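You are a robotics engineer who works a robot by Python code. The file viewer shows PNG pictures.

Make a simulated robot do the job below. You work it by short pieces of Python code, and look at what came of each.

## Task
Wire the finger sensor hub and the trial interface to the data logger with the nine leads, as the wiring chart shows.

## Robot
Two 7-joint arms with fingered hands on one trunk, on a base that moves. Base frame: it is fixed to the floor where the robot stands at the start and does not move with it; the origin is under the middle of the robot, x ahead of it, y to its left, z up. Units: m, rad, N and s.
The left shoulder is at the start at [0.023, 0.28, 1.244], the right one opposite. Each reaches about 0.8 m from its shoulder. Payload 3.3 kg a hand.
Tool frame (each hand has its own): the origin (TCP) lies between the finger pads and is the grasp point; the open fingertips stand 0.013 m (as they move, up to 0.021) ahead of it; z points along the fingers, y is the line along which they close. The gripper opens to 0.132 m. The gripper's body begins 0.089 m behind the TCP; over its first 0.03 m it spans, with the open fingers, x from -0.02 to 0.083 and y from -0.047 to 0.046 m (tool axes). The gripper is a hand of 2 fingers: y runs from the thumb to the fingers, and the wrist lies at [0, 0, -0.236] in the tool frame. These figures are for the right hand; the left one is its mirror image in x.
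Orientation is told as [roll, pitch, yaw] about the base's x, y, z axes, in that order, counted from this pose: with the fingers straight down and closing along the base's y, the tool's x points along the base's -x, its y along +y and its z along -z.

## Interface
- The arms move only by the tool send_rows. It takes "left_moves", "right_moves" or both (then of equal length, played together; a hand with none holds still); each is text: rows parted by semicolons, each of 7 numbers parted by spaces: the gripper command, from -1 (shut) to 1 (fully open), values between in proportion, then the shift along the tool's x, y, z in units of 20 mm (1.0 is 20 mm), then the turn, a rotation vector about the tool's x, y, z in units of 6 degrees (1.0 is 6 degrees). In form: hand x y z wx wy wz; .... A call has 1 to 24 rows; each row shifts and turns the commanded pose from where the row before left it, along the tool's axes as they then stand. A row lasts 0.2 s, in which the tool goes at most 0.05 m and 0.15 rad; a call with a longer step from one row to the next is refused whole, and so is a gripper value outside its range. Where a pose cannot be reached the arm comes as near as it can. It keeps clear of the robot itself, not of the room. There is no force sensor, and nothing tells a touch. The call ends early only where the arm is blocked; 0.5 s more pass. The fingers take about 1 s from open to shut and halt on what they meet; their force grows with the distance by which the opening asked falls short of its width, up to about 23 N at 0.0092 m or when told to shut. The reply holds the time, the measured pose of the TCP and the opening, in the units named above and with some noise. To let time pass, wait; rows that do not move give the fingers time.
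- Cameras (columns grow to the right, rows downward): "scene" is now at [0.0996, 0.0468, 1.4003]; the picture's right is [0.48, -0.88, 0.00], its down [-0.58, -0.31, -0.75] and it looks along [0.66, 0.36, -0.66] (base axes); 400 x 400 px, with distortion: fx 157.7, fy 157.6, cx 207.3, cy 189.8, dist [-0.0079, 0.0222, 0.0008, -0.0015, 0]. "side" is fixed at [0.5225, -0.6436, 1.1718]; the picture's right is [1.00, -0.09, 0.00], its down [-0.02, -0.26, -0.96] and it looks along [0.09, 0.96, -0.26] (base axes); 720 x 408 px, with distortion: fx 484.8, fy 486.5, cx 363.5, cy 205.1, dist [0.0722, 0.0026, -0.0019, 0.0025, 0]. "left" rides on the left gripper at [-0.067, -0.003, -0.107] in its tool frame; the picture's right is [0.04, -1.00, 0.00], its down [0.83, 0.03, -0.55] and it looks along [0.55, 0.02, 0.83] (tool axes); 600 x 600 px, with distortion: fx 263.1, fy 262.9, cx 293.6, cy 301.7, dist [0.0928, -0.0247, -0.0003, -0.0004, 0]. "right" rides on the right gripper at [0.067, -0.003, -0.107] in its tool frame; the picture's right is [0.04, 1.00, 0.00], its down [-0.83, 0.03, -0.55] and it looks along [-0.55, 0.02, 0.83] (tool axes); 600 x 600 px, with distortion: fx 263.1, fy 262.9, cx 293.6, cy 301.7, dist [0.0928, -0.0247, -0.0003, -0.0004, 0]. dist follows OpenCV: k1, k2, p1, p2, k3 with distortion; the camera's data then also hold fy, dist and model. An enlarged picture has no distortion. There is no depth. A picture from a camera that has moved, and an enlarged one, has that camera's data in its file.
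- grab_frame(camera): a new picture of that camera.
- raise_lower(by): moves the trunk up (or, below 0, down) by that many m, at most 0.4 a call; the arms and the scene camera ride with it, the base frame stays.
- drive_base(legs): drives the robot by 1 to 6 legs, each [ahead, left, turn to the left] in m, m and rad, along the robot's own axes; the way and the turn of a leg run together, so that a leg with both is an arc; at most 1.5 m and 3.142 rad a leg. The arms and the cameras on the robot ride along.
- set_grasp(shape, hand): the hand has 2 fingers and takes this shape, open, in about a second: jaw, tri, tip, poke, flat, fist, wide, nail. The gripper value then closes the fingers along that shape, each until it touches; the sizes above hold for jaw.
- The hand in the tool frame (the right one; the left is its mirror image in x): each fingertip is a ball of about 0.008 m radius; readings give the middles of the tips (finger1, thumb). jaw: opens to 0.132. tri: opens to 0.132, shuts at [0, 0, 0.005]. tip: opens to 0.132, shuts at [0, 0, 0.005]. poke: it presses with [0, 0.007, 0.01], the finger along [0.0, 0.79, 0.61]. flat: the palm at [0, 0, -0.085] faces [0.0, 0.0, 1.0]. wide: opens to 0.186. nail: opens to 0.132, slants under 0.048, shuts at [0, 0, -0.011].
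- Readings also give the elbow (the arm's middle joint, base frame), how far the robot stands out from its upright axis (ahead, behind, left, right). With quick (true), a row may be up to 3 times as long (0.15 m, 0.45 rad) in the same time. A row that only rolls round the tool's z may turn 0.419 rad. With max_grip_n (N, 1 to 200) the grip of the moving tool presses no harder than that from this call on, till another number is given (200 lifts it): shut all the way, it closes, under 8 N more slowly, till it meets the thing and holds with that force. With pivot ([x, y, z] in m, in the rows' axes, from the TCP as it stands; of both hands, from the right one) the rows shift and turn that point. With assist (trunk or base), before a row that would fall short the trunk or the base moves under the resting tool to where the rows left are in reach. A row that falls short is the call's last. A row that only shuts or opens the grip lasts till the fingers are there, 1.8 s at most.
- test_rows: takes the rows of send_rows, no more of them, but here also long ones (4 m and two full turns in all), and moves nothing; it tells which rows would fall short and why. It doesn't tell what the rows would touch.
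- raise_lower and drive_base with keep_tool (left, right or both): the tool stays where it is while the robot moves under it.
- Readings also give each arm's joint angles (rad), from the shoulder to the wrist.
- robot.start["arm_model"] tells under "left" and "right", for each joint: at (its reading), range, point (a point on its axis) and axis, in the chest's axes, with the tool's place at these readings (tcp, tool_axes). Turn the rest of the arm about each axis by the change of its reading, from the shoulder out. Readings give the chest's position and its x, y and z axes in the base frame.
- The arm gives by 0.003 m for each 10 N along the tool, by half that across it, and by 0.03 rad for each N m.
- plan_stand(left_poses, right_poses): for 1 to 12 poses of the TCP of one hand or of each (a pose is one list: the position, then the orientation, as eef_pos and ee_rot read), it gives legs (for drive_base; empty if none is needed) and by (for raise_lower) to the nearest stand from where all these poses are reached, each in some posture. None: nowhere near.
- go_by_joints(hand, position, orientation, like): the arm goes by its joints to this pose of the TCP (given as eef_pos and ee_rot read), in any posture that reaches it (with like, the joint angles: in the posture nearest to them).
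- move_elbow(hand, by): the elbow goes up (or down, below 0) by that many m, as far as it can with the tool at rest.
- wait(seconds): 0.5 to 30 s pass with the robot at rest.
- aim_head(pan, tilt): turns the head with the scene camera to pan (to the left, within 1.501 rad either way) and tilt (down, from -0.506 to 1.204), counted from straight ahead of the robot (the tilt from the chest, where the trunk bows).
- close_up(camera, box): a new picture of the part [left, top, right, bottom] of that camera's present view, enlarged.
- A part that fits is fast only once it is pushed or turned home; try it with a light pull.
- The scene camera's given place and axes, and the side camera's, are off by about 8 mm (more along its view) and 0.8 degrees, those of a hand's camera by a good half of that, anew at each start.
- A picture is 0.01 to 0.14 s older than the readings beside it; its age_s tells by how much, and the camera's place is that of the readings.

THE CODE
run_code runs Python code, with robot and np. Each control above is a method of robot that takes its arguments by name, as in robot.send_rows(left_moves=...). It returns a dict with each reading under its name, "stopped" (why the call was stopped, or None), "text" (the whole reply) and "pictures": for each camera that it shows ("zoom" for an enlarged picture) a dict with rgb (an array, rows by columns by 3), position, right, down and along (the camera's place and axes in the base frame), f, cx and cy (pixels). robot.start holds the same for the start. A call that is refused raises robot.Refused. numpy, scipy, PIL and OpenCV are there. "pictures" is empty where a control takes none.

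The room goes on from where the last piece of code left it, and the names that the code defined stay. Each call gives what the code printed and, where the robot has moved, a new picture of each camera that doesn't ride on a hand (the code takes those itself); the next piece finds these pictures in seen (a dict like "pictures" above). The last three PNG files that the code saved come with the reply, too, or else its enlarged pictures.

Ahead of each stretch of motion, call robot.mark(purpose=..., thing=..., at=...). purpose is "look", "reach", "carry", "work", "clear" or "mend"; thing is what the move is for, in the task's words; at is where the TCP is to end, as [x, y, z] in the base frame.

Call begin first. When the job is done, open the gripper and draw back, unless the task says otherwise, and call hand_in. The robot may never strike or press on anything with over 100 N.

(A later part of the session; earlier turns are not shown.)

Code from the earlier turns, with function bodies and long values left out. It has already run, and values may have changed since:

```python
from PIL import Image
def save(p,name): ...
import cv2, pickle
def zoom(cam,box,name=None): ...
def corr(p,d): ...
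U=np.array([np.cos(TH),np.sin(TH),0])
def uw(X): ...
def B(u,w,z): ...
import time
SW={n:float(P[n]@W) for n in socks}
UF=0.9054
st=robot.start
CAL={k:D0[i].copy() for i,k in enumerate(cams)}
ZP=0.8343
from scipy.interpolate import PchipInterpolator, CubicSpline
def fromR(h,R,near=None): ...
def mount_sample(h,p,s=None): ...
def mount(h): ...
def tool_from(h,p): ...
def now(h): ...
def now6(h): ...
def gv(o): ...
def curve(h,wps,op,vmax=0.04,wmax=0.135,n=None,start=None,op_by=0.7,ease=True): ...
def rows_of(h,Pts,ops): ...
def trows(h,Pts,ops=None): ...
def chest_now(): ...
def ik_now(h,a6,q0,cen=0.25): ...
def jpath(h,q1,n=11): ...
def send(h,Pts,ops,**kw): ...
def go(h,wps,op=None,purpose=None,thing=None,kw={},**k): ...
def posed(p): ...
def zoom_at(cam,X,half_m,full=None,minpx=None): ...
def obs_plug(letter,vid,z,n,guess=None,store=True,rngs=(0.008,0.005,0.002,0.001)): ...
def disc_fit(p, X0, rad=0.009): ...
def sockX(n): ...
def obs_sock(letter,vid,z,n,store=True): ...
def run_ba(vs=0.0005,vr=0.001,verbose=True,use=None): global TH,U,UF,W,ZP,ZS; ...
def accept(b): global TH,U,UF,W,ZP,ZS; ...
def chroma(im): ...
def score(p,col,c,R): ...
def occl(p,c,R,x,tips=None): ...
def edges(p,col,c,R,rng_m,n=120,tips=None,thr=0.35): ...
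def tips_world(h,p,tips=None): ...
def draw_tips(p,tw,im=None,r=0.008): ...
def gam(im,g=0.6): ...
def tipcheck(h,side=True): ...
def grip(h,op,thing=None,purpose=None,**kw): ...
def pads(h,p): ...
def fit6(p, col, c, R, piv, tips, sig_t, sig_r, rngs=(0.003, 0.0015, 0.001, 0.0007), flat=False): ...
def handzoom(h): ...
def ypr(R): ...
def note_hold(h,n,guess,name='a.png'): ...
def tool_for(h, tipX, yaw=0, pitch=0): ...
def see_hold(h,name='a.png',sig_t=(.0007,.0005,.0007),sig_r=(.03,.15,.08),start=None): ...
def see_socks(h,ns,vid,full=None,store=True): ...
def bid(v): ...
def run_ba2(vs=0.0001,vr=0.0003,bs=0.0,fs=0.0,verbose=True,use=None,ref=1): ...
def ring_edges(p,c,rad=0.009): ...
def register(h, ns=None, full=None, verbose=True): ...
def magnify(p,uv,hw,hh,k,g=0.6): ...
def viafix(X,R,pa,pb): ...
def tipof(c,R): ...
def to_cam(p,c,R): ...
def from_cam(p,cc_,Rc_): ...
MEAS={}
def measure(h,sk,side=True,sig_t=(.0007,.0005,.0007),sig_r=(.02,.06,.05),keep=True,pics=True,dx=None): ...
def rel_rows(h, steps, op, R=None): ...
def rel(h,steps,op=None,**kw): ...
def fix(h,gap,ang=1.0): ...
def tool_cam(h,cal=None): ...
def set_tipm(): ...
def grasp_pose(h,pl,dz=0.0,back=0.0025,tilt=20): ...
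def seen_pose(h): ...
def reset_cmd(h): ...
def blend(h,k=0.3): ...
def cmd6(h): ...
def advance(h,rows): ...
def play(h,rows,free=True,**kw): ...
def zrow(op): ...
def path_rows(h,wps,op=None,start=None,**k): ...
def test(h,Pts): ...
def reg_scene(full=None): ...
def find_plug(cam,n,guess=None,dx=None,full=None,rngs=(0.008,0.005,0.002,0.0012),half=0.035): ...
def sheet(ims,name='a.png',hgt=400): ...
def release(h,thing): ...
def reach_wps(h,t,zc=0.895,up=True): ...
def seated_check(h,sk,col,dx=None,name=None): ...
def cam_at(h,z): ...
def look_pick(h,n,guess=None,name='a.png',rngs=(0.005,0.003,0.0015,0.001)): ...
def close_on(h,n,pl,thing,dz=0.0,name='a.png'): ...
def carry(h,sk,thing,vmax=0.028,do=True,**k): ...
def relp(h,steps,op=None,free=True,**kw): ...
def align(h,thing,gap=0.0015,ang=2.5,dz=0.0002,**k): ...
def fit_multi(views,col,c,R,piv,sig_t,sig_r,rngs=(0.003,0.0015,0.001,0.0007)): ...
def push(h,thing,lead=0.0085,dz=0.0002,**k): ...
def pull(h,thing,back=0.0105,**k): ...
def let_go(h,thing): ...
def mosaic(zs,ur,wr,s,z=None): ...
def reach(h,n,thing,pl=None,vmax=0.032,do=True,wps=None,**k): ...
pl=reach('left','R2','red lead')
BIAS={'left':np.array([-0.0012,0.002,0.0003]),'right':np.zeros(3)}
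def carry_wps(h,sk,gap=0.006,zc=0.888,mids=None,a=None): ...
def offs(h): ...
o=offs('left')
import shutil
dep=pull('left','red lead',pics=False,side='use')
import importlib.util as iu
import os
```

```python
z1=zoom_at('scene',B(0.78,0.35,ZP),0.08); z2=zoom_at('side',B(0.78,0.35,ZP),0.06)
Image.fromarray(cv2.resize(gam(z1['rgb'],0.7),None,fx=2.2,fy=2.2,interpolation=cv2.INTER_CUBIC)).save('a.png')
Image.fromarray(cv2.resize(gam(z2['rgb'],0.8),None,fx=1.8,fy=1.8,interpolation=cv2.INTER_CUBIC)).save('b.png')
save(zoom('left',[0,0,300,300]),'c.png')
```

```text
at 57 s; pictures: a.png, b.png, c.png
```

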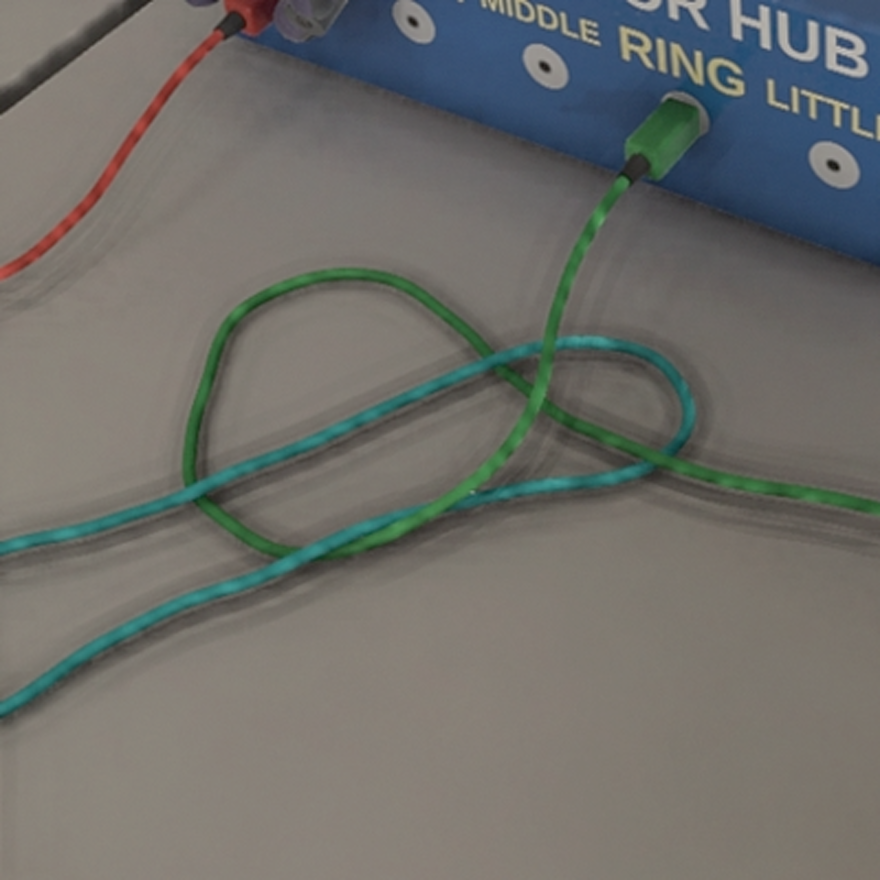

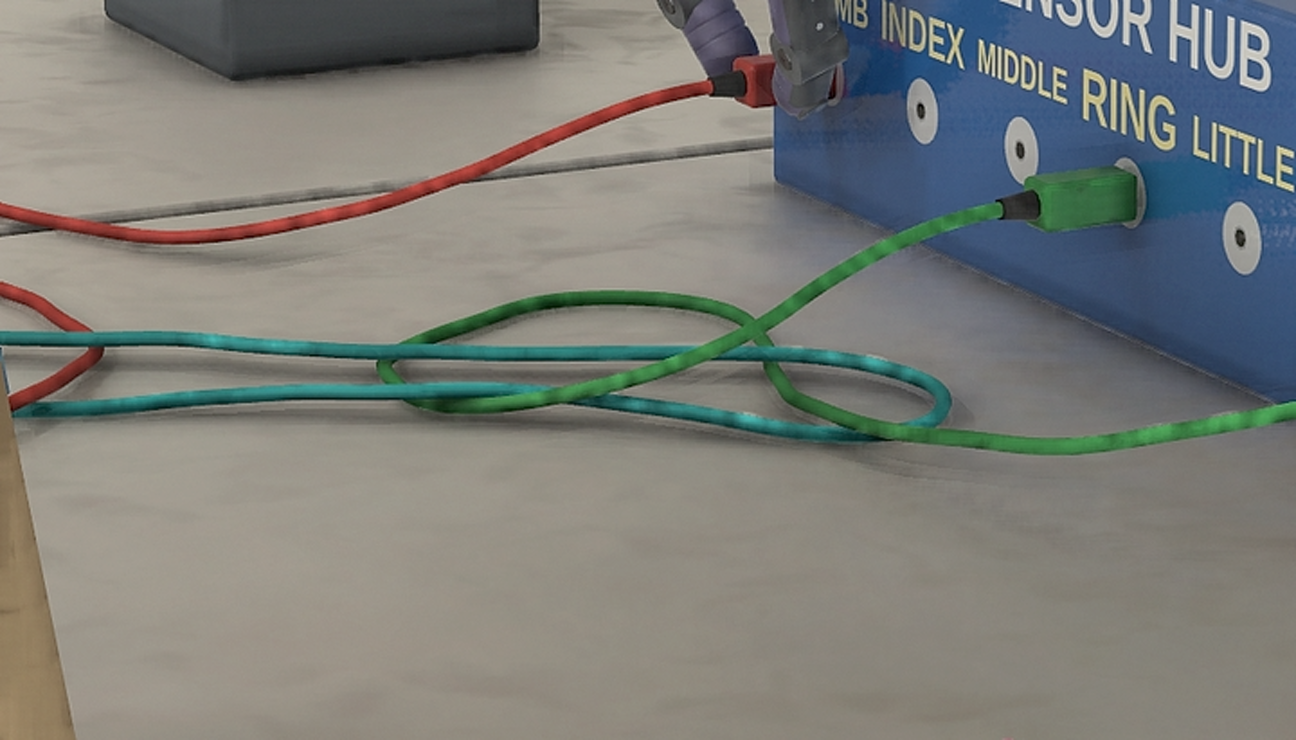

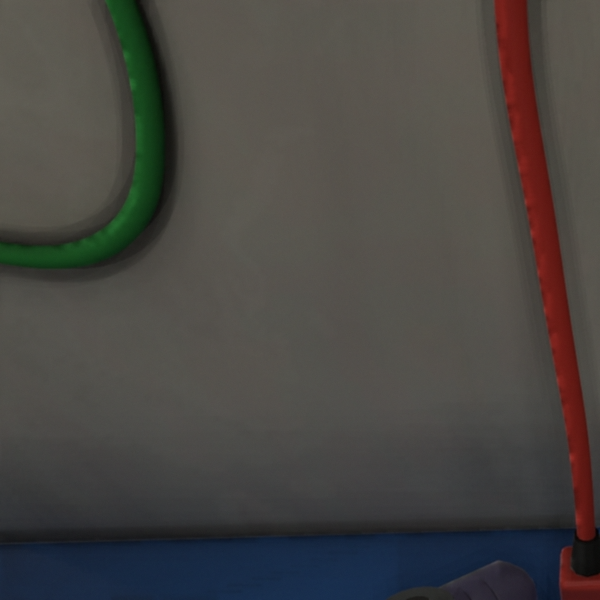

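```python
src=r'''
import numpy as np, scipy.sparse as sp, pickle, sys, time, cv2
from scipy.sparse.linalg import splu
from scipy.spatial import cKDTree
from scipy.interpolate import CubicSpline
NC=45; NP=3; N=NC+1+2*NP; LEADS='OYWBKPGTR'; RC=0.0022; RP=0.0065; LP=0.012; LEN=0.675; LS=LEN/NC; UF=0.9138
SW={'THUMB':.515,'INDEX':.459,'MIDDLE':.403,'RING':.348,'LITTLE':.292,'1':.198,'2':.156,'3':.114,'4':.072,'5':.030,'6':-.012,'7':-.054,'8':-.096,'9':-.138,'CAMERA':-.232,'FORCE':-.286,'STOP':-.341,'MOTOR':-.396}
COL={'O':(230,120,30),'Y':(225,200,30),'W':(245,245,245),'B':(40,90,220),'K':(240,130,180),'P':(130,60,180),'G':(40,160,60),'T':(20,170,170),'R':(220,40,40)}
I0=np.concatenate([np.arange(N-1)+k*N for k in range(9)]); I1=I0+1; NT=9*N
L0=np.tile(np.r_[[LP]*NP,[LS]*NC,[LP]*NP],9); RS=np.tile(np.r_[RP,RP,0.004,[RC]*NC,0.004,RP,RP],9)
RN=np.tile(np.r_[RP,RP,RP,[RC]*(NC+1),RP,RP,RP],9); WN=np.tile(np.r_[[0.025]*3,[0.22*LS]*(NC+1),[0.025]*3],9)
b0=np.concatenate([np.arange(N-2)+k*N for k in range(9)]); sa=b0-b0//N; la,lb=L0[sa],L0[sa+1]
EI=np.tile(np.r_[3e-2,3e-2,[7e-5]*(N-6),3e-2,3e-2],9); kb=np.sqrt(EI/((la+lb)/2))
Db=sp.csr_matrix((np.r_[kb/la,-kb/la-kb/lb,kb/lb],(np.tile(np.arange(len(b0)),3),np.r_[b0,b0+1,b0+2])),shape=(len(b0),NT)); KB1=(Db.T@Db).tocsr(); KB=sp.kron(KB1,sp.eye(3)).tocsc()
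def endidx(n): k=LEADS.index(n[0])*N; return np.arange(4)+k if n[1]=='1' else k+N-1-np.arange(4)
def plugpts(c,yaw): return np.array(c)+np.outer([0.012,0,-0.012,-0.024],[np.cos(yaw),np.sin(yaw),0])
def segdist(p1,q1,p2,q2):
    d1=q1-p1;d2=q2-p2;r=p1-p2;a=(d1*d1).sum(1);e=(d2*d2).sum(1);f=(d2*r).sum(1);c=(d1*r).sum(1);b=(d1*d2).sum(1)
    s=np.clip((b*f-c*e)/np.maximum(a*e-b*b,1e-16),0,1);t=np.clip((b*s+f)/e,0,1);s=np.clip((b*t-c)/a,0,1)
    return s,t,r+d1*s[:,None]-d2*t[:,None]
def blocks(idx,wt,M):
    k=idx.shape[1]; V=wt[:,:,None,None,None]*wt[:,None,:,None,None]*M[:,None,None]
    R=np.broadcast_to(3*idx[:,:,None,None,None]+np.arange(3)[:,None],V.shape); C=np.broadcast_to(3*idx[:,None,:,None,None]+np.arange(3),V.shape)
    return R.ravel(),C.ravel(),V.ravel()
class Sim:
    def __init__(s,X,mu=0.5,mut=0.5): s.X=X.copy(); s.fix={}; s.mu=mu; s.mut=mut; s.V=np.zeros_like(X); s.T=np.zeros(len(I0)); s.peak=0
    def step(s,its=3):
        X0=s.X.copy(); X=X0+0.5*np.clip(s.V,-.001,.001); mid=(X[I0]+X[I1])/2
        pr=cKDTree(mid).query_pairs(0.027,output_type='ndarray'); pr=pr[(np.abs(I0[pr[:,0]]-I0[pr[:,1]])>3)|(I0[pr[:,0]]//N!=I0[pr[:,1]]//N)]
        a,b=pr.T; u,v,d=segdist(X0[I0[a]],X0[I1[a]],X0[I0[b]],X0[I1[b]]); dn=np.linalg.norm(d,axis=1); m=dn<RS[a]+RS[b]+0.005
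        a,b,u,v=a[m],b[m],u[m],v[m]; n0=d[m]/np.maximum(dn[m],1e-9)[:,None]; rr=RS[a]+RS[b]; ci=np.c_[I0[a],I1[a],I0[b],I1[b]]; cw=np.c_[1-u,u,v-1,-v]
        kc=1500.; kt=60.; ks=3000.; E3=np.eye(3); nn=n0[:,:,None]*n0[:,None]
        Nc=np.minimum(kc*np.maximum(rr-dn[m],0),s.T.max()*2+0.05); Nt=kt*np.maximum(RN-X0[:,2],0)
        for it in range(its):
            g=KB1@X; g[:,2]+=WN; dX=X-X0; H=np.zeros((NT,3))+0.15; g+=0.15*dX
            e=X[I1]-X[I0]; l=np.linalg.norm(e,axis=1); t=e/l[:,None]; T=ks*(l-L0); np.add.at(g,I1,T[:,None]*t); np.add.at(g,I0,-T[:,None]*t)
            tt=t[:,:,None]*t[:,None]; Tg=np.maximum(np.maximum(T,s.T),0.01); tr=[blocks(np.c_[I0,I1],np.tile([-1.,1],(len(I0),1)),ks*tt+(Tg/l)[:,None,None]*(E3-tt))]
            pen=RN-X[:,2]; g[:,2]-=kt*np.maximum(pen,0); H[:,2]+=kt*(pen>-0.0001)
            c=s.mut*Nt/np.maximum(np.linalg.norm(dX[:,:2],axis=1),1e-4); g[:,:2]+=c[:,None]*dX[:,:2]; H[:,:2]+=c[:,None]
            pen=X[:,0]+RC-UF; g[:,0]+=kc*np.maximum(pen,0); H[:,0]+=kc*(pen>0)
            if len(a):
                pen=rr-((X[ci]*cw[...,None]).sum(1)*n0).sum(1); rel=(dX[ci]*cw[...,None]).sum(1); rel-=n0*(rel*n0).sum(1)[:,None]
                c=s.mu*Nc/np.maximum(np.linalg.norm(rel,axis=1),2e-4); F=-kc*np.maximum(pen,0)[:,None]*n0+c[:,None]*rel
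                np.add.at(g,ci.ravel(),(cw[...,None]*F[:,None]).reshape(-1,3)); tr.append(blocks(ci,cw,(kc*(pen>-2e-5))[:,None,None]*nn+c[:,None,None]*(E3-nn)))
            for n,P in s.fix.items(): i=endidx(n)[:3]; g[i]+=2e4*(X[i]-P[:3]); H[i]+=2e4
            A=sp.csc_matrix((np.concatenate([q[2] for q in tr]),(np.concatenate([q[0] for q in tr]),np.concatenate([q[1] for q in tr]))),shape=(3*NT,3*NT))+KB+sp.diags(H.ravel())
            D=-splu(A.tocsc(),permc_spec='MMD_AT_PLUS_A',diag_pivot_thresh=0).solve(g.ravel()).reshape(-1,3)
            D=X+D-X0; D*=np.minimum(1,0.003/np.maximum(np.linalg.norm(D,axis=1),1e-12))[:,None]; X=X0+D
        s.T=0.7*s.T+0.3*np.maximum(ks*(np.linalg.norm(X[I1]-X[I0],axis=1)-L0),0); s.V=X-X0; s.X=X
    def tens(s): return np.median(np.sort(s.T.reshape(9,-1)[:,4:-4],axis=1)[:,-6:],axis=1)
    def plug(s,n): P=s.X[endidx(n)]; d=P[0]-P[2]; return P[1].copy(),np.arctan2(d[1],d[0])
    def move(s,n,dest,via=(),ds=0.0016):
        c,y=s.plug(n); park=not isinstance(dest,str)
        if park: tg=np.array([dest[0],dest[1],RP]); ty=np.radians(dest[2]); pts=[c,c+[0,0,.025],(c*0.7+tg*0.3)+[0,0,.05],(c*0.2+tg*0.8)+[0,0,.04],tg+[0,0,.02],tg]
        else:
            tg=np.array([UF-0.014,SW[dest],0.039]); ty=0; b=tg-[0.04,0,0]; m1=c+(b-c)*.3; m2=c+(b-c)*.9; m1[2]=m2[2]=0.06; m2[0]=min(m2[0],.83)
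            pts=[c,c+[0,0,.025]]+([np.r_[v,0.06] for v in via] or [m1])+[m2,b,tg]
        ty=y+(ty-y+np.pi)%(2*np.pi)-np.pi; pts=np.array(pts); S=np.r_[0,np.cumsum(np.linalg.norm(np.diff(pts,axis=0),axis=1))]; pk=np.zeros(9)
        for q in np.arange(ds,S[-1]+ds,ds):
            s.fix[n]=plugpts([np.interp(q,S,pts[:,k]) for k in range(3)],np.interp(q,[S[1],S[-3]],[y,ty])); s.step(); pk=np.maximum(pk,s.tens())
        if park: del s.fix[n]
        for i in range(15): s.step()
        return pk
    def pic(s,txt='',sc=620):
        im=np.full((int(.52*sc),int(1.2*sc),3),90,'u1'); f=lambda p:(int((0.68-p[1])*sc*16),int((0.94-p[0])*sc*16))
        cv2.line(im,f((.48,.7)),f((.48,-.6)),(0,0,0),1,8,4); cv2.line(im,f((UF,.7)),f((UF,-.6)),(0,0,0),1,8,4)
        t=np.linspace(0,1,5); P=s.X[I0][:,None]*(1-t)[:,None]+s.X[I1][:,None]*t[:,None]; A=P[:,:-1].reshape(-1,3); Bq=P[:,1:].reshape(-1,3); sg=np.repeat(np.arange(len(I0)),4)
        for i in np.argsort(A[:,2]+Bq[:,2]): cv2.line(im,f(A[i]),f(Bq[i]),COL[LEADS[I0[sg[i]]//N]],max(int(round(2*RS[sg[i]]*sc)),2),cv2.LINE_AA,4)
        cv2.putText(im,txt,(5,im.shape[0]-6),0,0.45,(255,255,255),1); return im
if __name__=='__main__':
    job=pickle.load(open(sys.argv[1],'rb')); s=Sim(job['X'],job['mu'],job.get('mut',0.5)); s.fix=dict(job['fix']); out=[]
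    for mv in job['moves']:
        pk=s.move(*mv); out.append(dict(mv=mv,X=s.X.copy(),fix=dict(s.fix),peak=pk,end=s.tens())); pickle.dump(out,open(sys.argv[1]+'.out','wb'))
'''
open('rope.py','w').write(src)
import sys; sys.path.insert(0,'.'); import importlib, rope; importlib.reload(rope)
px=lambda L:[(1.005-y/1000,0.65-x/1000) for x,y in L]
TR={'O':px([(762,220),(790,252),(820,292),(858,335),(900,365),(945,395),(972,415),(979,440),(965,459),(935,453),(910,438),(880,410),(850,385),(830,365),(800,325),(770,292),(738,255)]),
'Y':px([(887,172),(882,220),(873,280),(862,325),(848,360),(834,395),(826,425),(828,460),(843,480),(865,477),(882,445),(892,410),(909,355),(919,295),(928,240),(938,177)]),
'W':px([(945,245),(915,275),(890,310),(864,336),(828,374),(800,402),(770,428),(750,455),(748,480),(768,494),(795,487),(825,452),(850,420),(880,382),(905,352),(935,322),(965,295),(988,277)]),
'B':px([(975,321),(940,328),(905,336),(870,353),(835,365),(800,373),(760,390),(720,405),(700,425),(697,448),(715,464),(745,464),(780,448),(830,427),(870,412),(910,403),(950,398),(985,388),(1005,378)]),
'K':px([(632,283),(690,272),(740,263),(800,248),(860,235),(900,228),(925,237),(938,260),(932,280),(905,287),(860,290),(815,296),(770,296),(720,312),(680,319),(645,328)]),
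'P':px([(642,380),(690,355),(735,333),(770,300),(810,262),(850,235),(885,217),(908,222),(915,245),(905,270),(885,290),(840,307),(800,325),(770,350),(720,383),(670,418)]),
'G':[(0.877,0.156),(0.84,0.165),(0.815,0.2),(0.808,0.26),(0.808,0.33),(0.82,0.37),(0.832,0.41),(0.82,0.44),(0.79,0.446),(0.75,0.425),(0.726,0.395),(0.728,0.355),(0.755,0.333),(0.80,0.33),(0.84,0.338),(0.877,0.348)],
'T':[(0.572,0.462),(0.63,0.41),(0.67,0.395),(0.71,0.378),(0.75,0.35),(0.785,0.305),(0.815,0.29),(0.84,0.31),(0.835,0.345),(0.80,0.37),(0.74,0.40),(0.70,0.435),(0.65,0.465),(0.605,0.502)],
'R':[(0.598,0.376),(0.64,0.405),(0.665,0.44),(0.675,0.48),(0.668,0.54),(0.645,0.59),(0.63,0.635),(0.655,0.658),(0.685,0.645),(0.705,0.60),(0.73,0.548),(0.78,0.527),(0.83,0.52),(0.877,0.515)]}
def build(TR):
    Xs=[]
    for k in rope.LEADS:
        a=np.array(TR[k]); s_=np.r_[0,np.cumsum(np.linalg.norm(np.diff(a,axis=0),axis=1))]; F=CubicSpline(s_,a); d=F(np.linspace(0,s_[-1],900)); sl=np.r_[0,np.cumsum(np.linalg.norm(np.diff(d,axis=0),axis=1))]
        print(k,round(sl[-1],3),end='; '); t=np.linspace(0,sl[-1],rope.NC+1); c=np.c_[np.interp(t,sl,d[:,0]),np.interp(t,sl,d[:,1])]
        e0=(c[0]-c[1])/np.linalg.norm(c[0]-c[1]); e1=(c[-1]-c[-2])/np.linalg.norm(c[-1]-c[-2])
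        c=np.vstack([c[0]+np.outer([3,2,1],e0)*0.012,c,c[-1]+np.outer([1,2,3],e1)*0.012]); Xs.append(np.c_[c,np.zeros(len(c))])
    return np.vstack(Xs)
X=build(TR)
def crossings(X):
    mid=(X[rope.I0]+X[rope.I1])/2; out=[]
    for a,b in rope.cKDTree(mid[:,:2]).query_pairs(0.02):
        i,j=rope.I0[a],rope.I0[b]
        if abs(i-j)<3 and i//rope.N==j//rope.N: continue
        M=np.c_[X[i+1,:2]-X[i,:2],X[j,:2]-X[j+1,:2]]
        if abs(np.linalg.det(M))<1e-10: continue
        s_,t_=np.linalg.solve(M,X[j,:2]-X[i,:2])
        if 0<=s_<1 and 0<=t_<1: out.append((i,s_,j,t_))
    return out
half=lambda i:rope.LEADS[i//rope.N]+('1' if i%rope.N<rope.N/2 else '2')
OV=set('O1>K1 O1>K2 O2>K1 O2>K2 O1>P1 O1>P2 O2>P1 O2>P2 O2>W1 O1>W1 B1>O2 Y1>O2 O2>W2 O2>B2 O2>Y2 Y1>O1 B1>O1 W2>O1 Y2>O1 O1>B2 Y1>P1 Y1>K1 K2>Y1 P2>Y1 Y1>W1 Y1>B1 Y1>B2 W2>Y1 Y2>K1 Y2>K2 W1>Y2 B1>Y2 W2>Y2 Y2>B2 W1>K1 W1>K2 B1>W1 W1>B2 W1>B1x W2>B1 W2>B2 K2>P1 K2>P2 T2>R1 R1>T1 G2>G1'.split())
def over(i,j,pt):
    a,b=half(i),half(j); s_={a[0],b[0]}
    if s_=={'G','T'}: gi=(i if a[0]=='G' else j)%rope.N; g_over=(gi>39) or (gi<16 and pt[1]<0.32); return g_over==(a[0]=='G')
    if s_=={'K','P'} and 'K1' in(a,b): return (pt[1]>-0.235)==(a[0]=='K')
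    if s_=={'W','B'} and pt[0]<0.56: return a[0]=='W'
    if a+'>'+b in OV: return True
    if b+'>'+a in OV: return False
    print('unknown',a,b,pt); return True
cr=[(i,s_,j,t_,over(i,j,X[i])) for i,s_,j,t_ in crossings(X)]; print(len(cr))
fix0={'G1':rope.plugpts([UF-0.014,SW['2'],0.039],0),'G2':rope.plugpts([UF-0.014,SW['RING'],0.039],0),'R2':rope.plugpts([UF-0.014,SW['THUMB'],0.039],0)}
from scipy.optimize import minimize
def lift(X,cr,fix0):
    z0=rope.RN.copy(); wt=np.ones(rope.NT)
    for n,P_ in fix0.items():
        i=rope.endidx(n); X[i]=P_; z0[i]=0.039; wt[i]=1e3
    def f(z):
        r=rope.Db@z*3; g_=2*3*(rope.Db.T@r)+2*wt*(z-z0)*0.3; e=r@r+0.3*(wt*(z-z0)**2).sum(); lo=np.minimum(z-rope.RN,0); e+=1e3*lo@lo; g_+=2e3*lo
        for i,s_,j,t_,o in cr:
            sg=1 if o else -1; d=sg*((1-s_)*z[i]+s_*z[i+1]-(1-t_)*z[j]-t_*z[j+1])-0.0048
            if d<0: e+=1e3*d*d; g_[[i,i+1,j,j+1]]+=2e3*d*sg*np.array([1-s_,s_,t_-1,-t_])
        return e*1e3,g_*1e3
    X[:,2]=minimize(f,z0,jac=True,method='L-BFGS-B',options=dict(maxiter=3000)).x; return X
X=lift(X,cr,fix0); sim=rope.Sim(X); sim.fix=dict(fix0); t=time.time()
for i in range(80): sim.step()
print(time.time()-t, sim.tens())
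def wrong(X): return [(half(i),half(j)) for i,s_,j,t_ in crossings(X) if (((1-s_)*X[i,2]+s_*X[i+1,2])>((1-t_)*X[j,2]+t_*X[j+1,2]))!=over(i,j,X[i])]
print(wrong(sim.X)); XS0=sim.X.copy()
Image.fromarray(sim.pic(sc=1100)).save('a.png')
```

```text
O 0.654; Y 0.657; W 0.654; B 0.653; K 0.643; P 0.653; G 0.648; T 0.658; R 0.631; 53
2.8949432373046875 [0.0133 0.014  0.0049 0.0145 0.0055 0.0106 0.016  0.0103 0.    ]
[('G2', 'T1')]
at 57 s; pictures: a.png
```

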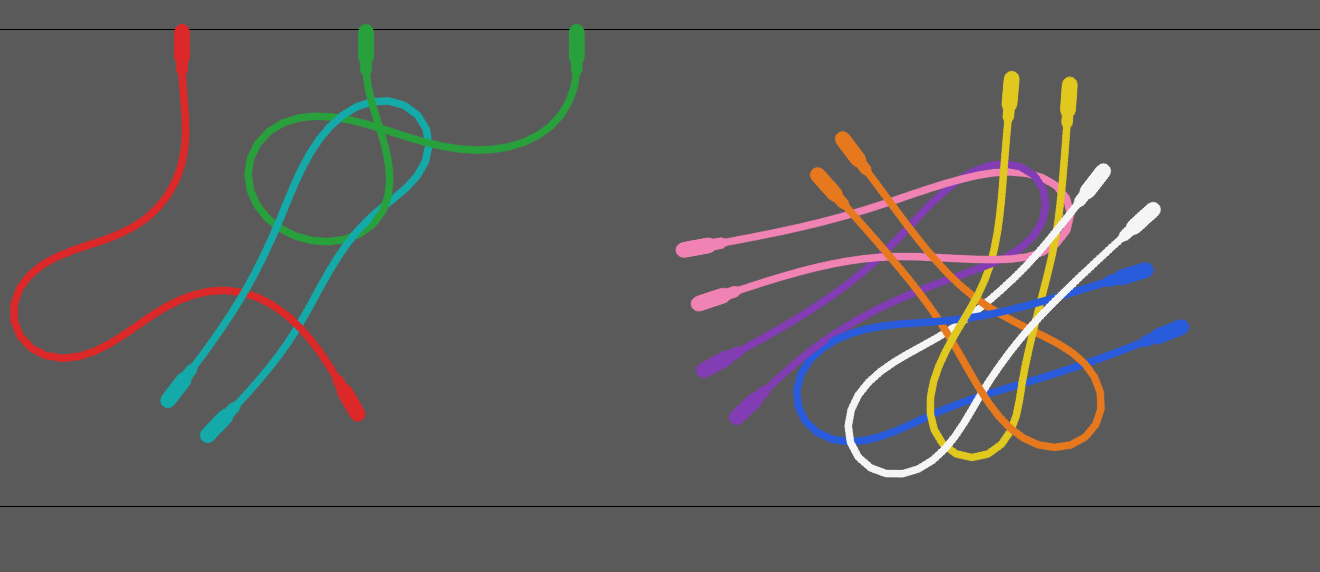

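```python
src=src.replace('LEN=0.675','LEN=0.655').replace('[7e-5]','[3.5e-5]'); open('rope.py','w').write(src); importlib.reload(rope)
X=lift(build(TR),cr,fix0); sim=rope.Sim(X); sim.fix=dict(fix0)
for i in range(50): sim.step()
print(wrong(sim.X)); XS0=sim.X.copy()
import subprocess
JOBS={}
def launch(name,moves,X=None,fix=None,mu=0.5):
    pickle.dump(dict(X=XS0 if X is None else X,fix=fix0 if fix is None else fix,mu=mu,moves=moves),open('job_'+name,'wb'))
    if os.path.exists('job_'+name+'.out'): os.remove('job_'+name+'.out')
    JOBS[name]=subprocess.Popen([sys.executable,'rope.py','job_'+name],env=dict(os.environ,OMP_NUM_THREADS='1',OPENBLAS_NUM_THREADS='1'),stderr=open('job_'+name+'.err','w'))
def mv(s): return [tuple(x.split('>')) for x in s.split()]
def result(name,png,idx=None,cols=3,sc=430):
    out=pickle.load(open('job_'+name+'.out','rb')); ims=[]
    print(name,'peak N:',' | '.join('%s>%s %s%.1f'%(o['mv'][0],o['mv'][1] if isinstance(o['mv'][1],str) else 'park',rope.LEADS[o['peak'].argmax()],o['peak'].max()) for o in out)); print('  end',dict(zip(rope.LEADS,out[-1]['end'].round(1).tolist())))
    for i,o in enumerate(out):
        if idx is None or i in idx: ims.append(rope.Sim(o['X']).pic('%d %s'%(i,o['mv'][:2]),sc=sc))
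    while len(ims)%cols: ims.append(ims[0]*0)
    if png: Image.fromarray(np.vstack([np.hstack(ims[i:i+cols]) for i in range(0,len(ims),cols)])).save(png)
    return out
def waitjobs(tmax=280):
    t=time.time()
    while time.time()-t<tmax and any(j.poll() is None for j in JOBS.values()): time.sleep(2)
    print({k:j.poll() for k,j in JOBS.items()},round(time.time()-t))
launch('S',mv('Y1>6 Y2>MIDDLE W1>7 W2>LITTLE O1>1 O2>INDEX K2>8 K1>STOP P1>3 P2>FORCE B1>9 B2>CAMERA T2>5 R1>4 T1>MOTOR'))
launch('S2',mv('O1>1 W2>LITTLE B1>9 W1>7 Y1>6 Y2>MIDDLE O2>INDEX K2>8 K1>STOP P1>3 P2>FORCE B2>CAMERA T2>5 R1>4 T1>MOTOR'))
waitjobs(240)
result('S','a.png');result('S2','b.png');
```

```text
Traceback (most recent call last):
  File "code65", line 2, in <module>
    src=src.replace('LEN=0.675','LEN=0.655').replace('[7e-5]','[3.5e-5]'); open('rope.py','w').write(src); importlib.reload(rope)
                                                                                                           ~~~~~~~~~~~~~~~~^^^^^^
ImportError: module rope not in sys.modules
at 57 s; pictures: none, as the robot has not moved
```

```python
import types, subprocess, sys, os
def load_rope():
    m=types.ModuleType('rope'); exec(open('rope.py').read(),m.__dict__); return m
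rope=load_rope()
X=lift(build(TR),cr,fix0); sim=rope.Sim(X); sim.fix=dict(fix0)
for i in range(50): sim.step()
print(wrong(sim.X)); XS0=sim.X.copy()
JOBS={}
def launch(name,moves,X=None,fix=None,mu=0.5):
    pickle.dump(dict(X=XS0 if X is None else X,fix=fix0 if fix is None else fix,mu=mu,moves=moves),open('job_'+name,'wb'))
    if os.path.exists('job_'+name+'.out'): os.remove('job_'+name+'.out')
    JOBS[name]=subprocess.Popen([sys.executable,'rope.py','job_'+name],env=dict(os.environ,OMP_NUM_THREADS='1',OPENBLAS_NUM_THREADS='1'),stderr=open('job_'+name+'.err','w'))
def mv(s): return [tuple(x.split('>')) for x in s.split()]
def result(name,png,idx=None,cols=3,sc=430):
    out=pickle.load(open('job_'+name+'.out','rb')); ims=[]
    print(name,'peak N:',' | '.join('%s>%s %s%.1f'%(o['mv'][0],o['mv'][1] if isinstance(o['mv'][1],str) else 'park',rope.LEADS[o['peak'].argmax()],o['peak'].max()) for o in out)); print('  end',dict(zip(rope.LEADS,out[-1]['end'].round(1).tolist())))
    for i,o in enumerate(out):
        if idx is None or i in idx: ims.append(rope.Sim(o['X']).pic('%d %s'%(i,o['mv'][:2]),sc=sc))
    while len(ims)%cols: ims.append(ims[0]*0)
    if png: Image.fromarray(np.vstack([np.hstack(ims[i:i+cols]) for i in range(0,len(ims),cols)])).save(png)
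    return out
def waitjobs(tmax=280):
    t=time.time()
    while time.time()-t<tmax and any(j.poll() is None for j in JOBS.values()): time.sleep(2)
    print({k:j.poll() for k,j in JOBS.items()},round(time.time()-t))
launch('S',mv('Y1>6 Y2>MIDDLE W1>7 W2>LITTLE O1>1 O2>INDEX K2>8 K1>STOP P1>3 P2>FORCE B1>9 B2>CAMERA T2>5 R1>4 T1>MOTOR'))
launch('S2',mv('O1>1 W2>LITTLE B1>9 W1>7 Y1>6 Y2>MIDDLE O2>INDEX K2>8 K1>STOP P1>3 P2>FORCE B2>CAMERA T2>5 R1>4 T1>MOTOR'))
waitjobs(200)
print(open('job_S.err').read()[-500:])
result('S','a.png');result('S2','b.png');
```

```text
O 0.654; Y 0.657; W 0.654; B 0.653; K 0.643; P 0.653; G 0.648; T 0.658; R 0.631; [('G2', 'T1')]
{'S': None, 'S2': None} 200

S peak N: Y1>6 Y0.2 | Y2>MIDDLE Y0.7 | W1>7 Y0.4 | W2>LITTLE W0.3 | O1>1 O1.2 | O2>INDEX O1.8 | K2>8 O1.4 | K1>STOP B1.1 | P1>3 K0.4
  end {'O': 0.1, 'Y': 0.0, 'W': 0.1, 'B': 0.0, 'K': 0.1, 'P': 0.1, 'G': 0.0, 'T': 0.0, 'R': 0.0}
S2 peak N: O1>1 O0.2 | W2>LITTLE W0.3 | B1>9 W0.1 | W1>7 W0.2 | Y1>6 Y0.2 | Y2>MIDDLE Y0.9 | O2>INDEX O1.0 | K2>8 O0.5 | K1>STOP K0.3 | P1>3 P0.2
  end {'O': 0.1, 'Y': 0.0, 'W': 0.0, 'B': 0.0, 'K': 0.1, 'P': 0.1, 'G': 0.0, 'T': 0.0, 'R': 0.0}
at 57 s; pictures: a.png, b.png
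```

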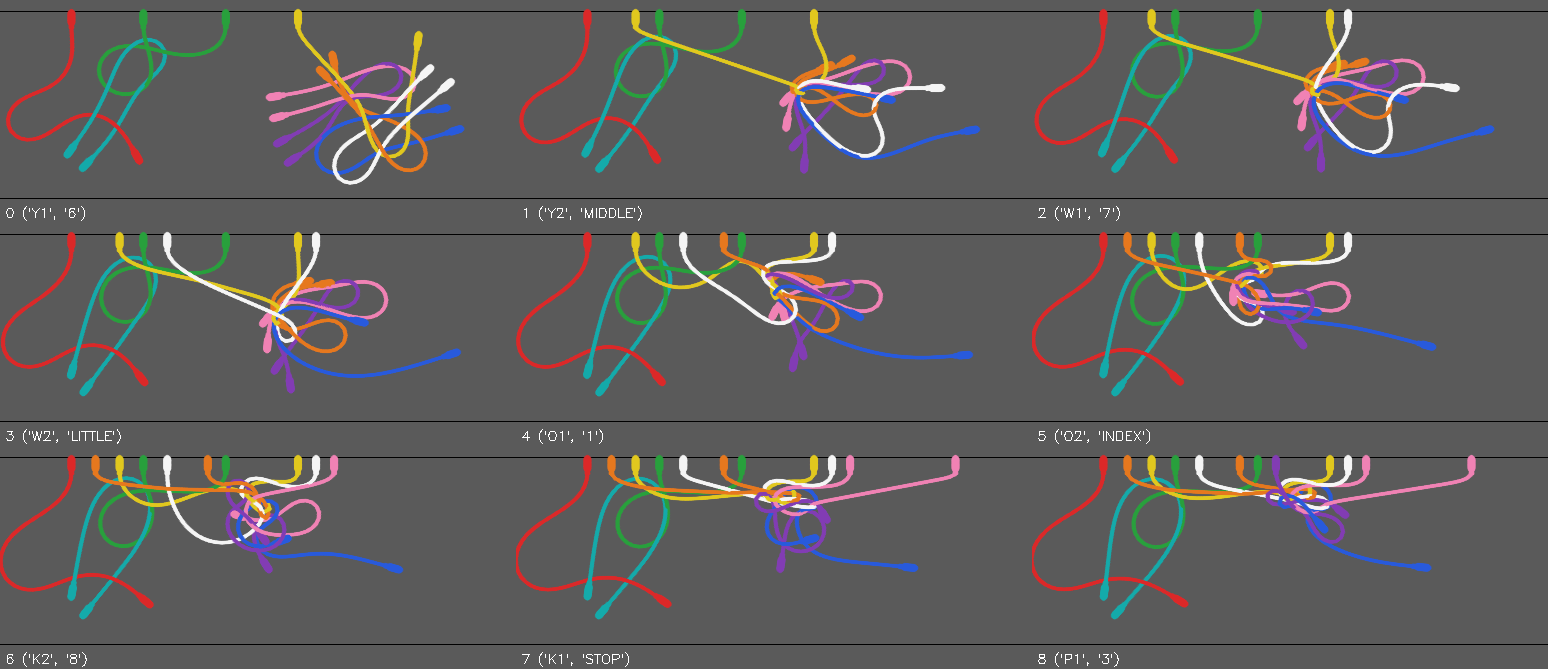

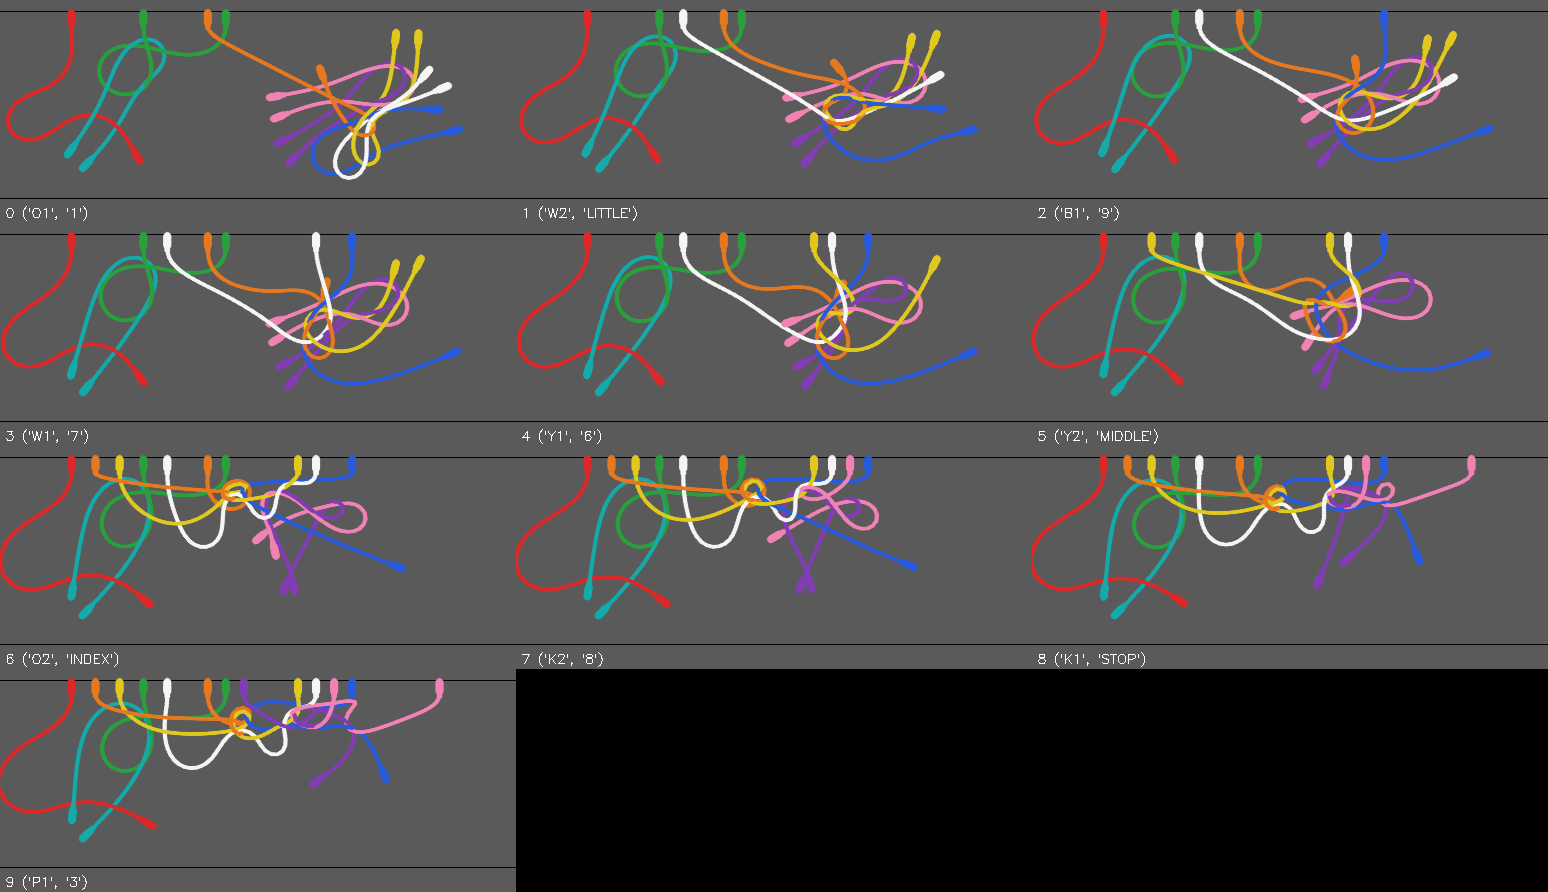

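```python
waitjobs(150)
def expo(X,n):
    i=rope.endidx(n); P_=X[i]; c=P_[1]; d=P_[0]-P_[2]; pit=np.degrees(np.arcsin(d[2]/np.linalg.norm(d))); d[2]=0; d/=np.linalg.norm(d); s_=np.array([-d[1],d[0],0])
    t=np.linspace(0,1,4); keep=~np.isin(rope.I0,np.arange(i.min()-3,i.max()+3)); Q=(X[rope.I0[keep]][:,None]*(1-t)[:,None]+X[rope.I1[keep]][:,None]*t[:,None]).reshape(-1,3)-c
    a,b_=Q@d,Q@s_; on=((np.abs(a)<0.016)&(np.abs(b_)<0.008)&(Q[:,2]>0)).any(); fing=((np.abs(a+0.002)<0.010)&(np.abs(b_)<0.028)&(np.abs(b_)>0.006)).any()
    return ('ON ' if on else '')+('fing ' if fing else '')+('z%d '%(c[2]*1000) if c[2]>0.009 else '')+('pit%d'%pit if abs(pit)>10 else '')
def summary(name):
    job=pickle.load(open('job_'+name,'rb')); out=pickle.load(open('job_'+name+'.out','rb')); Xp=job['X']; s_=[]
    for o in out:
        s_.append('%s>%s[%s] %s%.1f x%d'%(o['mv'][0],o['mv'][1] if isinstance(o['mv'][1],str) else 'park',expo(Xp,o['mv'][0]).strip(),rope.LEADS[o['peak'].argmax()],o['peak'].max(),len(crossings(o['X'])))); Xp=o['X']
    print(name,' | '.join(s_)); return out
for n in ['S','S2']: summary(n)
ims=[rope.Sim(pickle.load(open('job_'+n+'.out','rb'))[-1]['X']).pic(n,sc=700) for n in ['S','S2']]
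Image.fromarray(np.hstack(ims)).save('a.png')
pO1=('O1',(0.60,-0.055,112)); pO2=('O2',(0.54,-0.075,135)); pY2=('Y2',(0.76,-0.42,-55))
launch('U1',[pO2,pO1]+mv('W1>7')+[pY2]+mv('Y1>6 K1>8 K2>STOP P1>3 P2>FORCE W2>LITTLE B1>9 Y2>MIDDLE O1>1 O2>INDEX B2>CAMERA'))
launch('U2',mv('O1>1')+[pO2]+mv('W2>7 B1>9 W1>LITTLE Y1>6 Y2>MIDDLE K2>8 K1>STOP P1>3 P2>FORCE B2>CAMERA O2>INDEX'))
```

```text
{'S': 0, 'S2': 0} 64
S Y1>6[] Y0.2 x54 | Y2>MIDDLE[] Y0.7 x77 | W1>7[fing] Y0.4 x68 | W2>LITTLE[] W0.3 x77 | O1>1[fing] O1.2 x88 | O2>INDEX[fing] O1.8 x98 | K2>8[fing] O1.4 x86 | K1>STOP[ON fing] B1.1 x79 | P1>3[] K0.4 x112 | P2>FORCE[fing] P0.9 x95 | B1>9[fing] B0.4 x108 | B2>CAMERA[] B0.3 x104 | T2>5[] T0.8 x115 | R1>4[] R0.4 x121 | T1>MOTOR[] T0.4 x127
S2 O1>1[] O0.2 x53 | W2>LITTLE[] W0.3 x66 | B1>9[] W0.1 x59 | W1>7[] W0.2 x57 | Y1>6[] Y0.2 x65 | Y2>MIDDLE[] Y0.9 x61 | O2>INDEX[ON fing] O1.0 x65 | K2>8[fing] O0.5 x67 | K1>STOP[] K0.3 x67 | P1>3[] P0.2 x68 | P2>FORCE[] P0.2 x76 | B2>CAMERA[] P0.3 x76 | T2>5[] T0.3 x86 | R1>4[] R0.4 x92 | T1>MOTOR[] G1.8 x99
at 57 s; pictures: a.png
```

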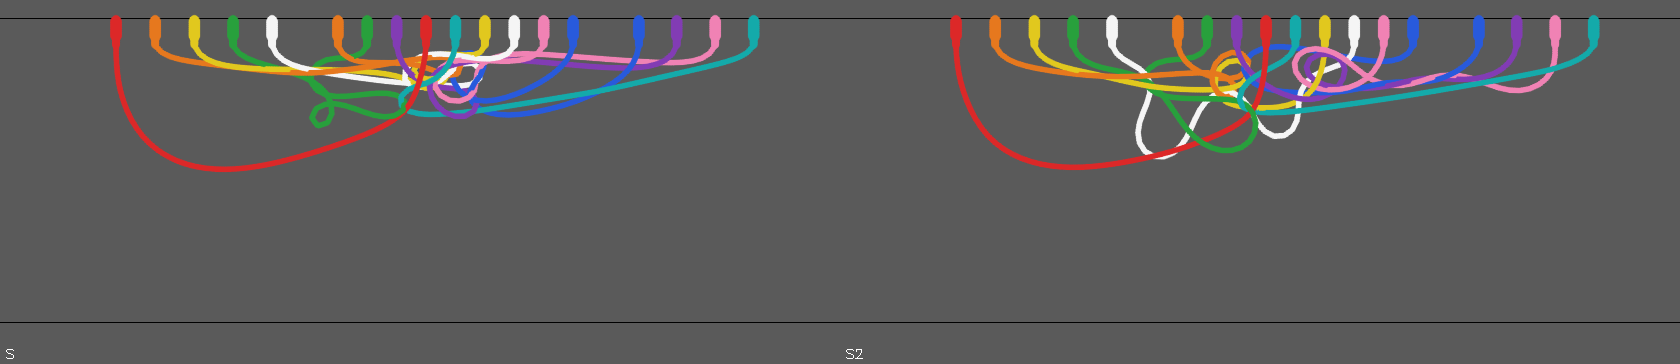

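```python
waitjobs(400)
for n,f_ in [('U1','a.png'),('U2','b.png')]: summary(n); result(n,f_,cols=4,sc=340)
```

```text
{'S': 0, 'S2': 0, 'U1': 0, 'U2': 0} 240
U1 O2>park[] O0.1 x51 | O1>park[] O0.1 x45 | W1>7[fing] W0.2 x47 | Y2>park[] W0.1 x48 | Y1>6[] Y0.2 x47 | K1>8[] K0.1 x49 | K2>STOP[] K0.2 x48 | P1>3[] P0.1 x48 | P2>FORCE[] P0.1 x50 | W2>LITTLE[fing] W0.5 x60 | B1>9[fing] B0.3 x53 | Y2>MIDDLE[] Y1.1 x72 | O1>1[fing] O0.4 x72 | O2>INDEX[fing] O0.6 x66 | B2>CAMERA[] O0.2 x72
U1 peak N: O2>park O0.1 | O1>park O0.1 | W1>7 W0.2 | Y2>park W0.1 | Y1>6 Y0.2 | K1>8 K0.1 | K2>STOP K0.2 | P1>3 P0.1 | P2>FORCE P0.1 | W2>LITTLE W0.5 | B1>9 B0.3 | Y2>MIDDLE Y1.1 | O1>1 O0.4 | O2>INDEX O0.6 | B2>CAMERA O0.2
  end {'O': 0.1, 'Y': 0.1, 'W': 0.0, 'B': 0.1, 'K': 0.0, 'P': 0.0, 'G': 0.0, 'T': 0.0, 'R': 0.0}
U2 O1>1[] O0.2 x53 | O2>park[] O0.2 x52 | W2>7[] W0.3 x54 | B1>9[] B0.2 x59 | W1>LITTLE[] W0.4 x70 | Y1>6[] W0.2 x73 | Y2>MIDDLE[] Y0.7 x66 | K2>8[] K0.3 x72 | K1>STOP[fing] K0.8 x74 | P1>3[] P0.2 x83 | P2>FORCE[] P0.3 x87 | B2>CAMERA[] P0.2 x91 | O2>INDEX[ON fing z14] O3.0 x79
U2 peak N: O1>1 O0.2 | O2>park O0.2 | W2>7 W0.3 | B1>9 B0.2 | W1>LITTLE W0.4 | Y1>6 W0.2 | Y2>MIDDLE Y0.7 | K2>8 K0.3 | K1>STOP K0.8 | P1>3 P0.2 | P2>FORCE P0.3 | B2>CAMERA P0.2 | O2>INDEX O3.0
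  end {'O': 0.2, 'Y': 0.1, 'W': 0.0, 'B': 0.0, 'K': 0.2, 'P': 0.0, 'G': 0.0, 'T': 0.0, 'R': 0.0}
at 57 s; pictures: a.png, b.png
```

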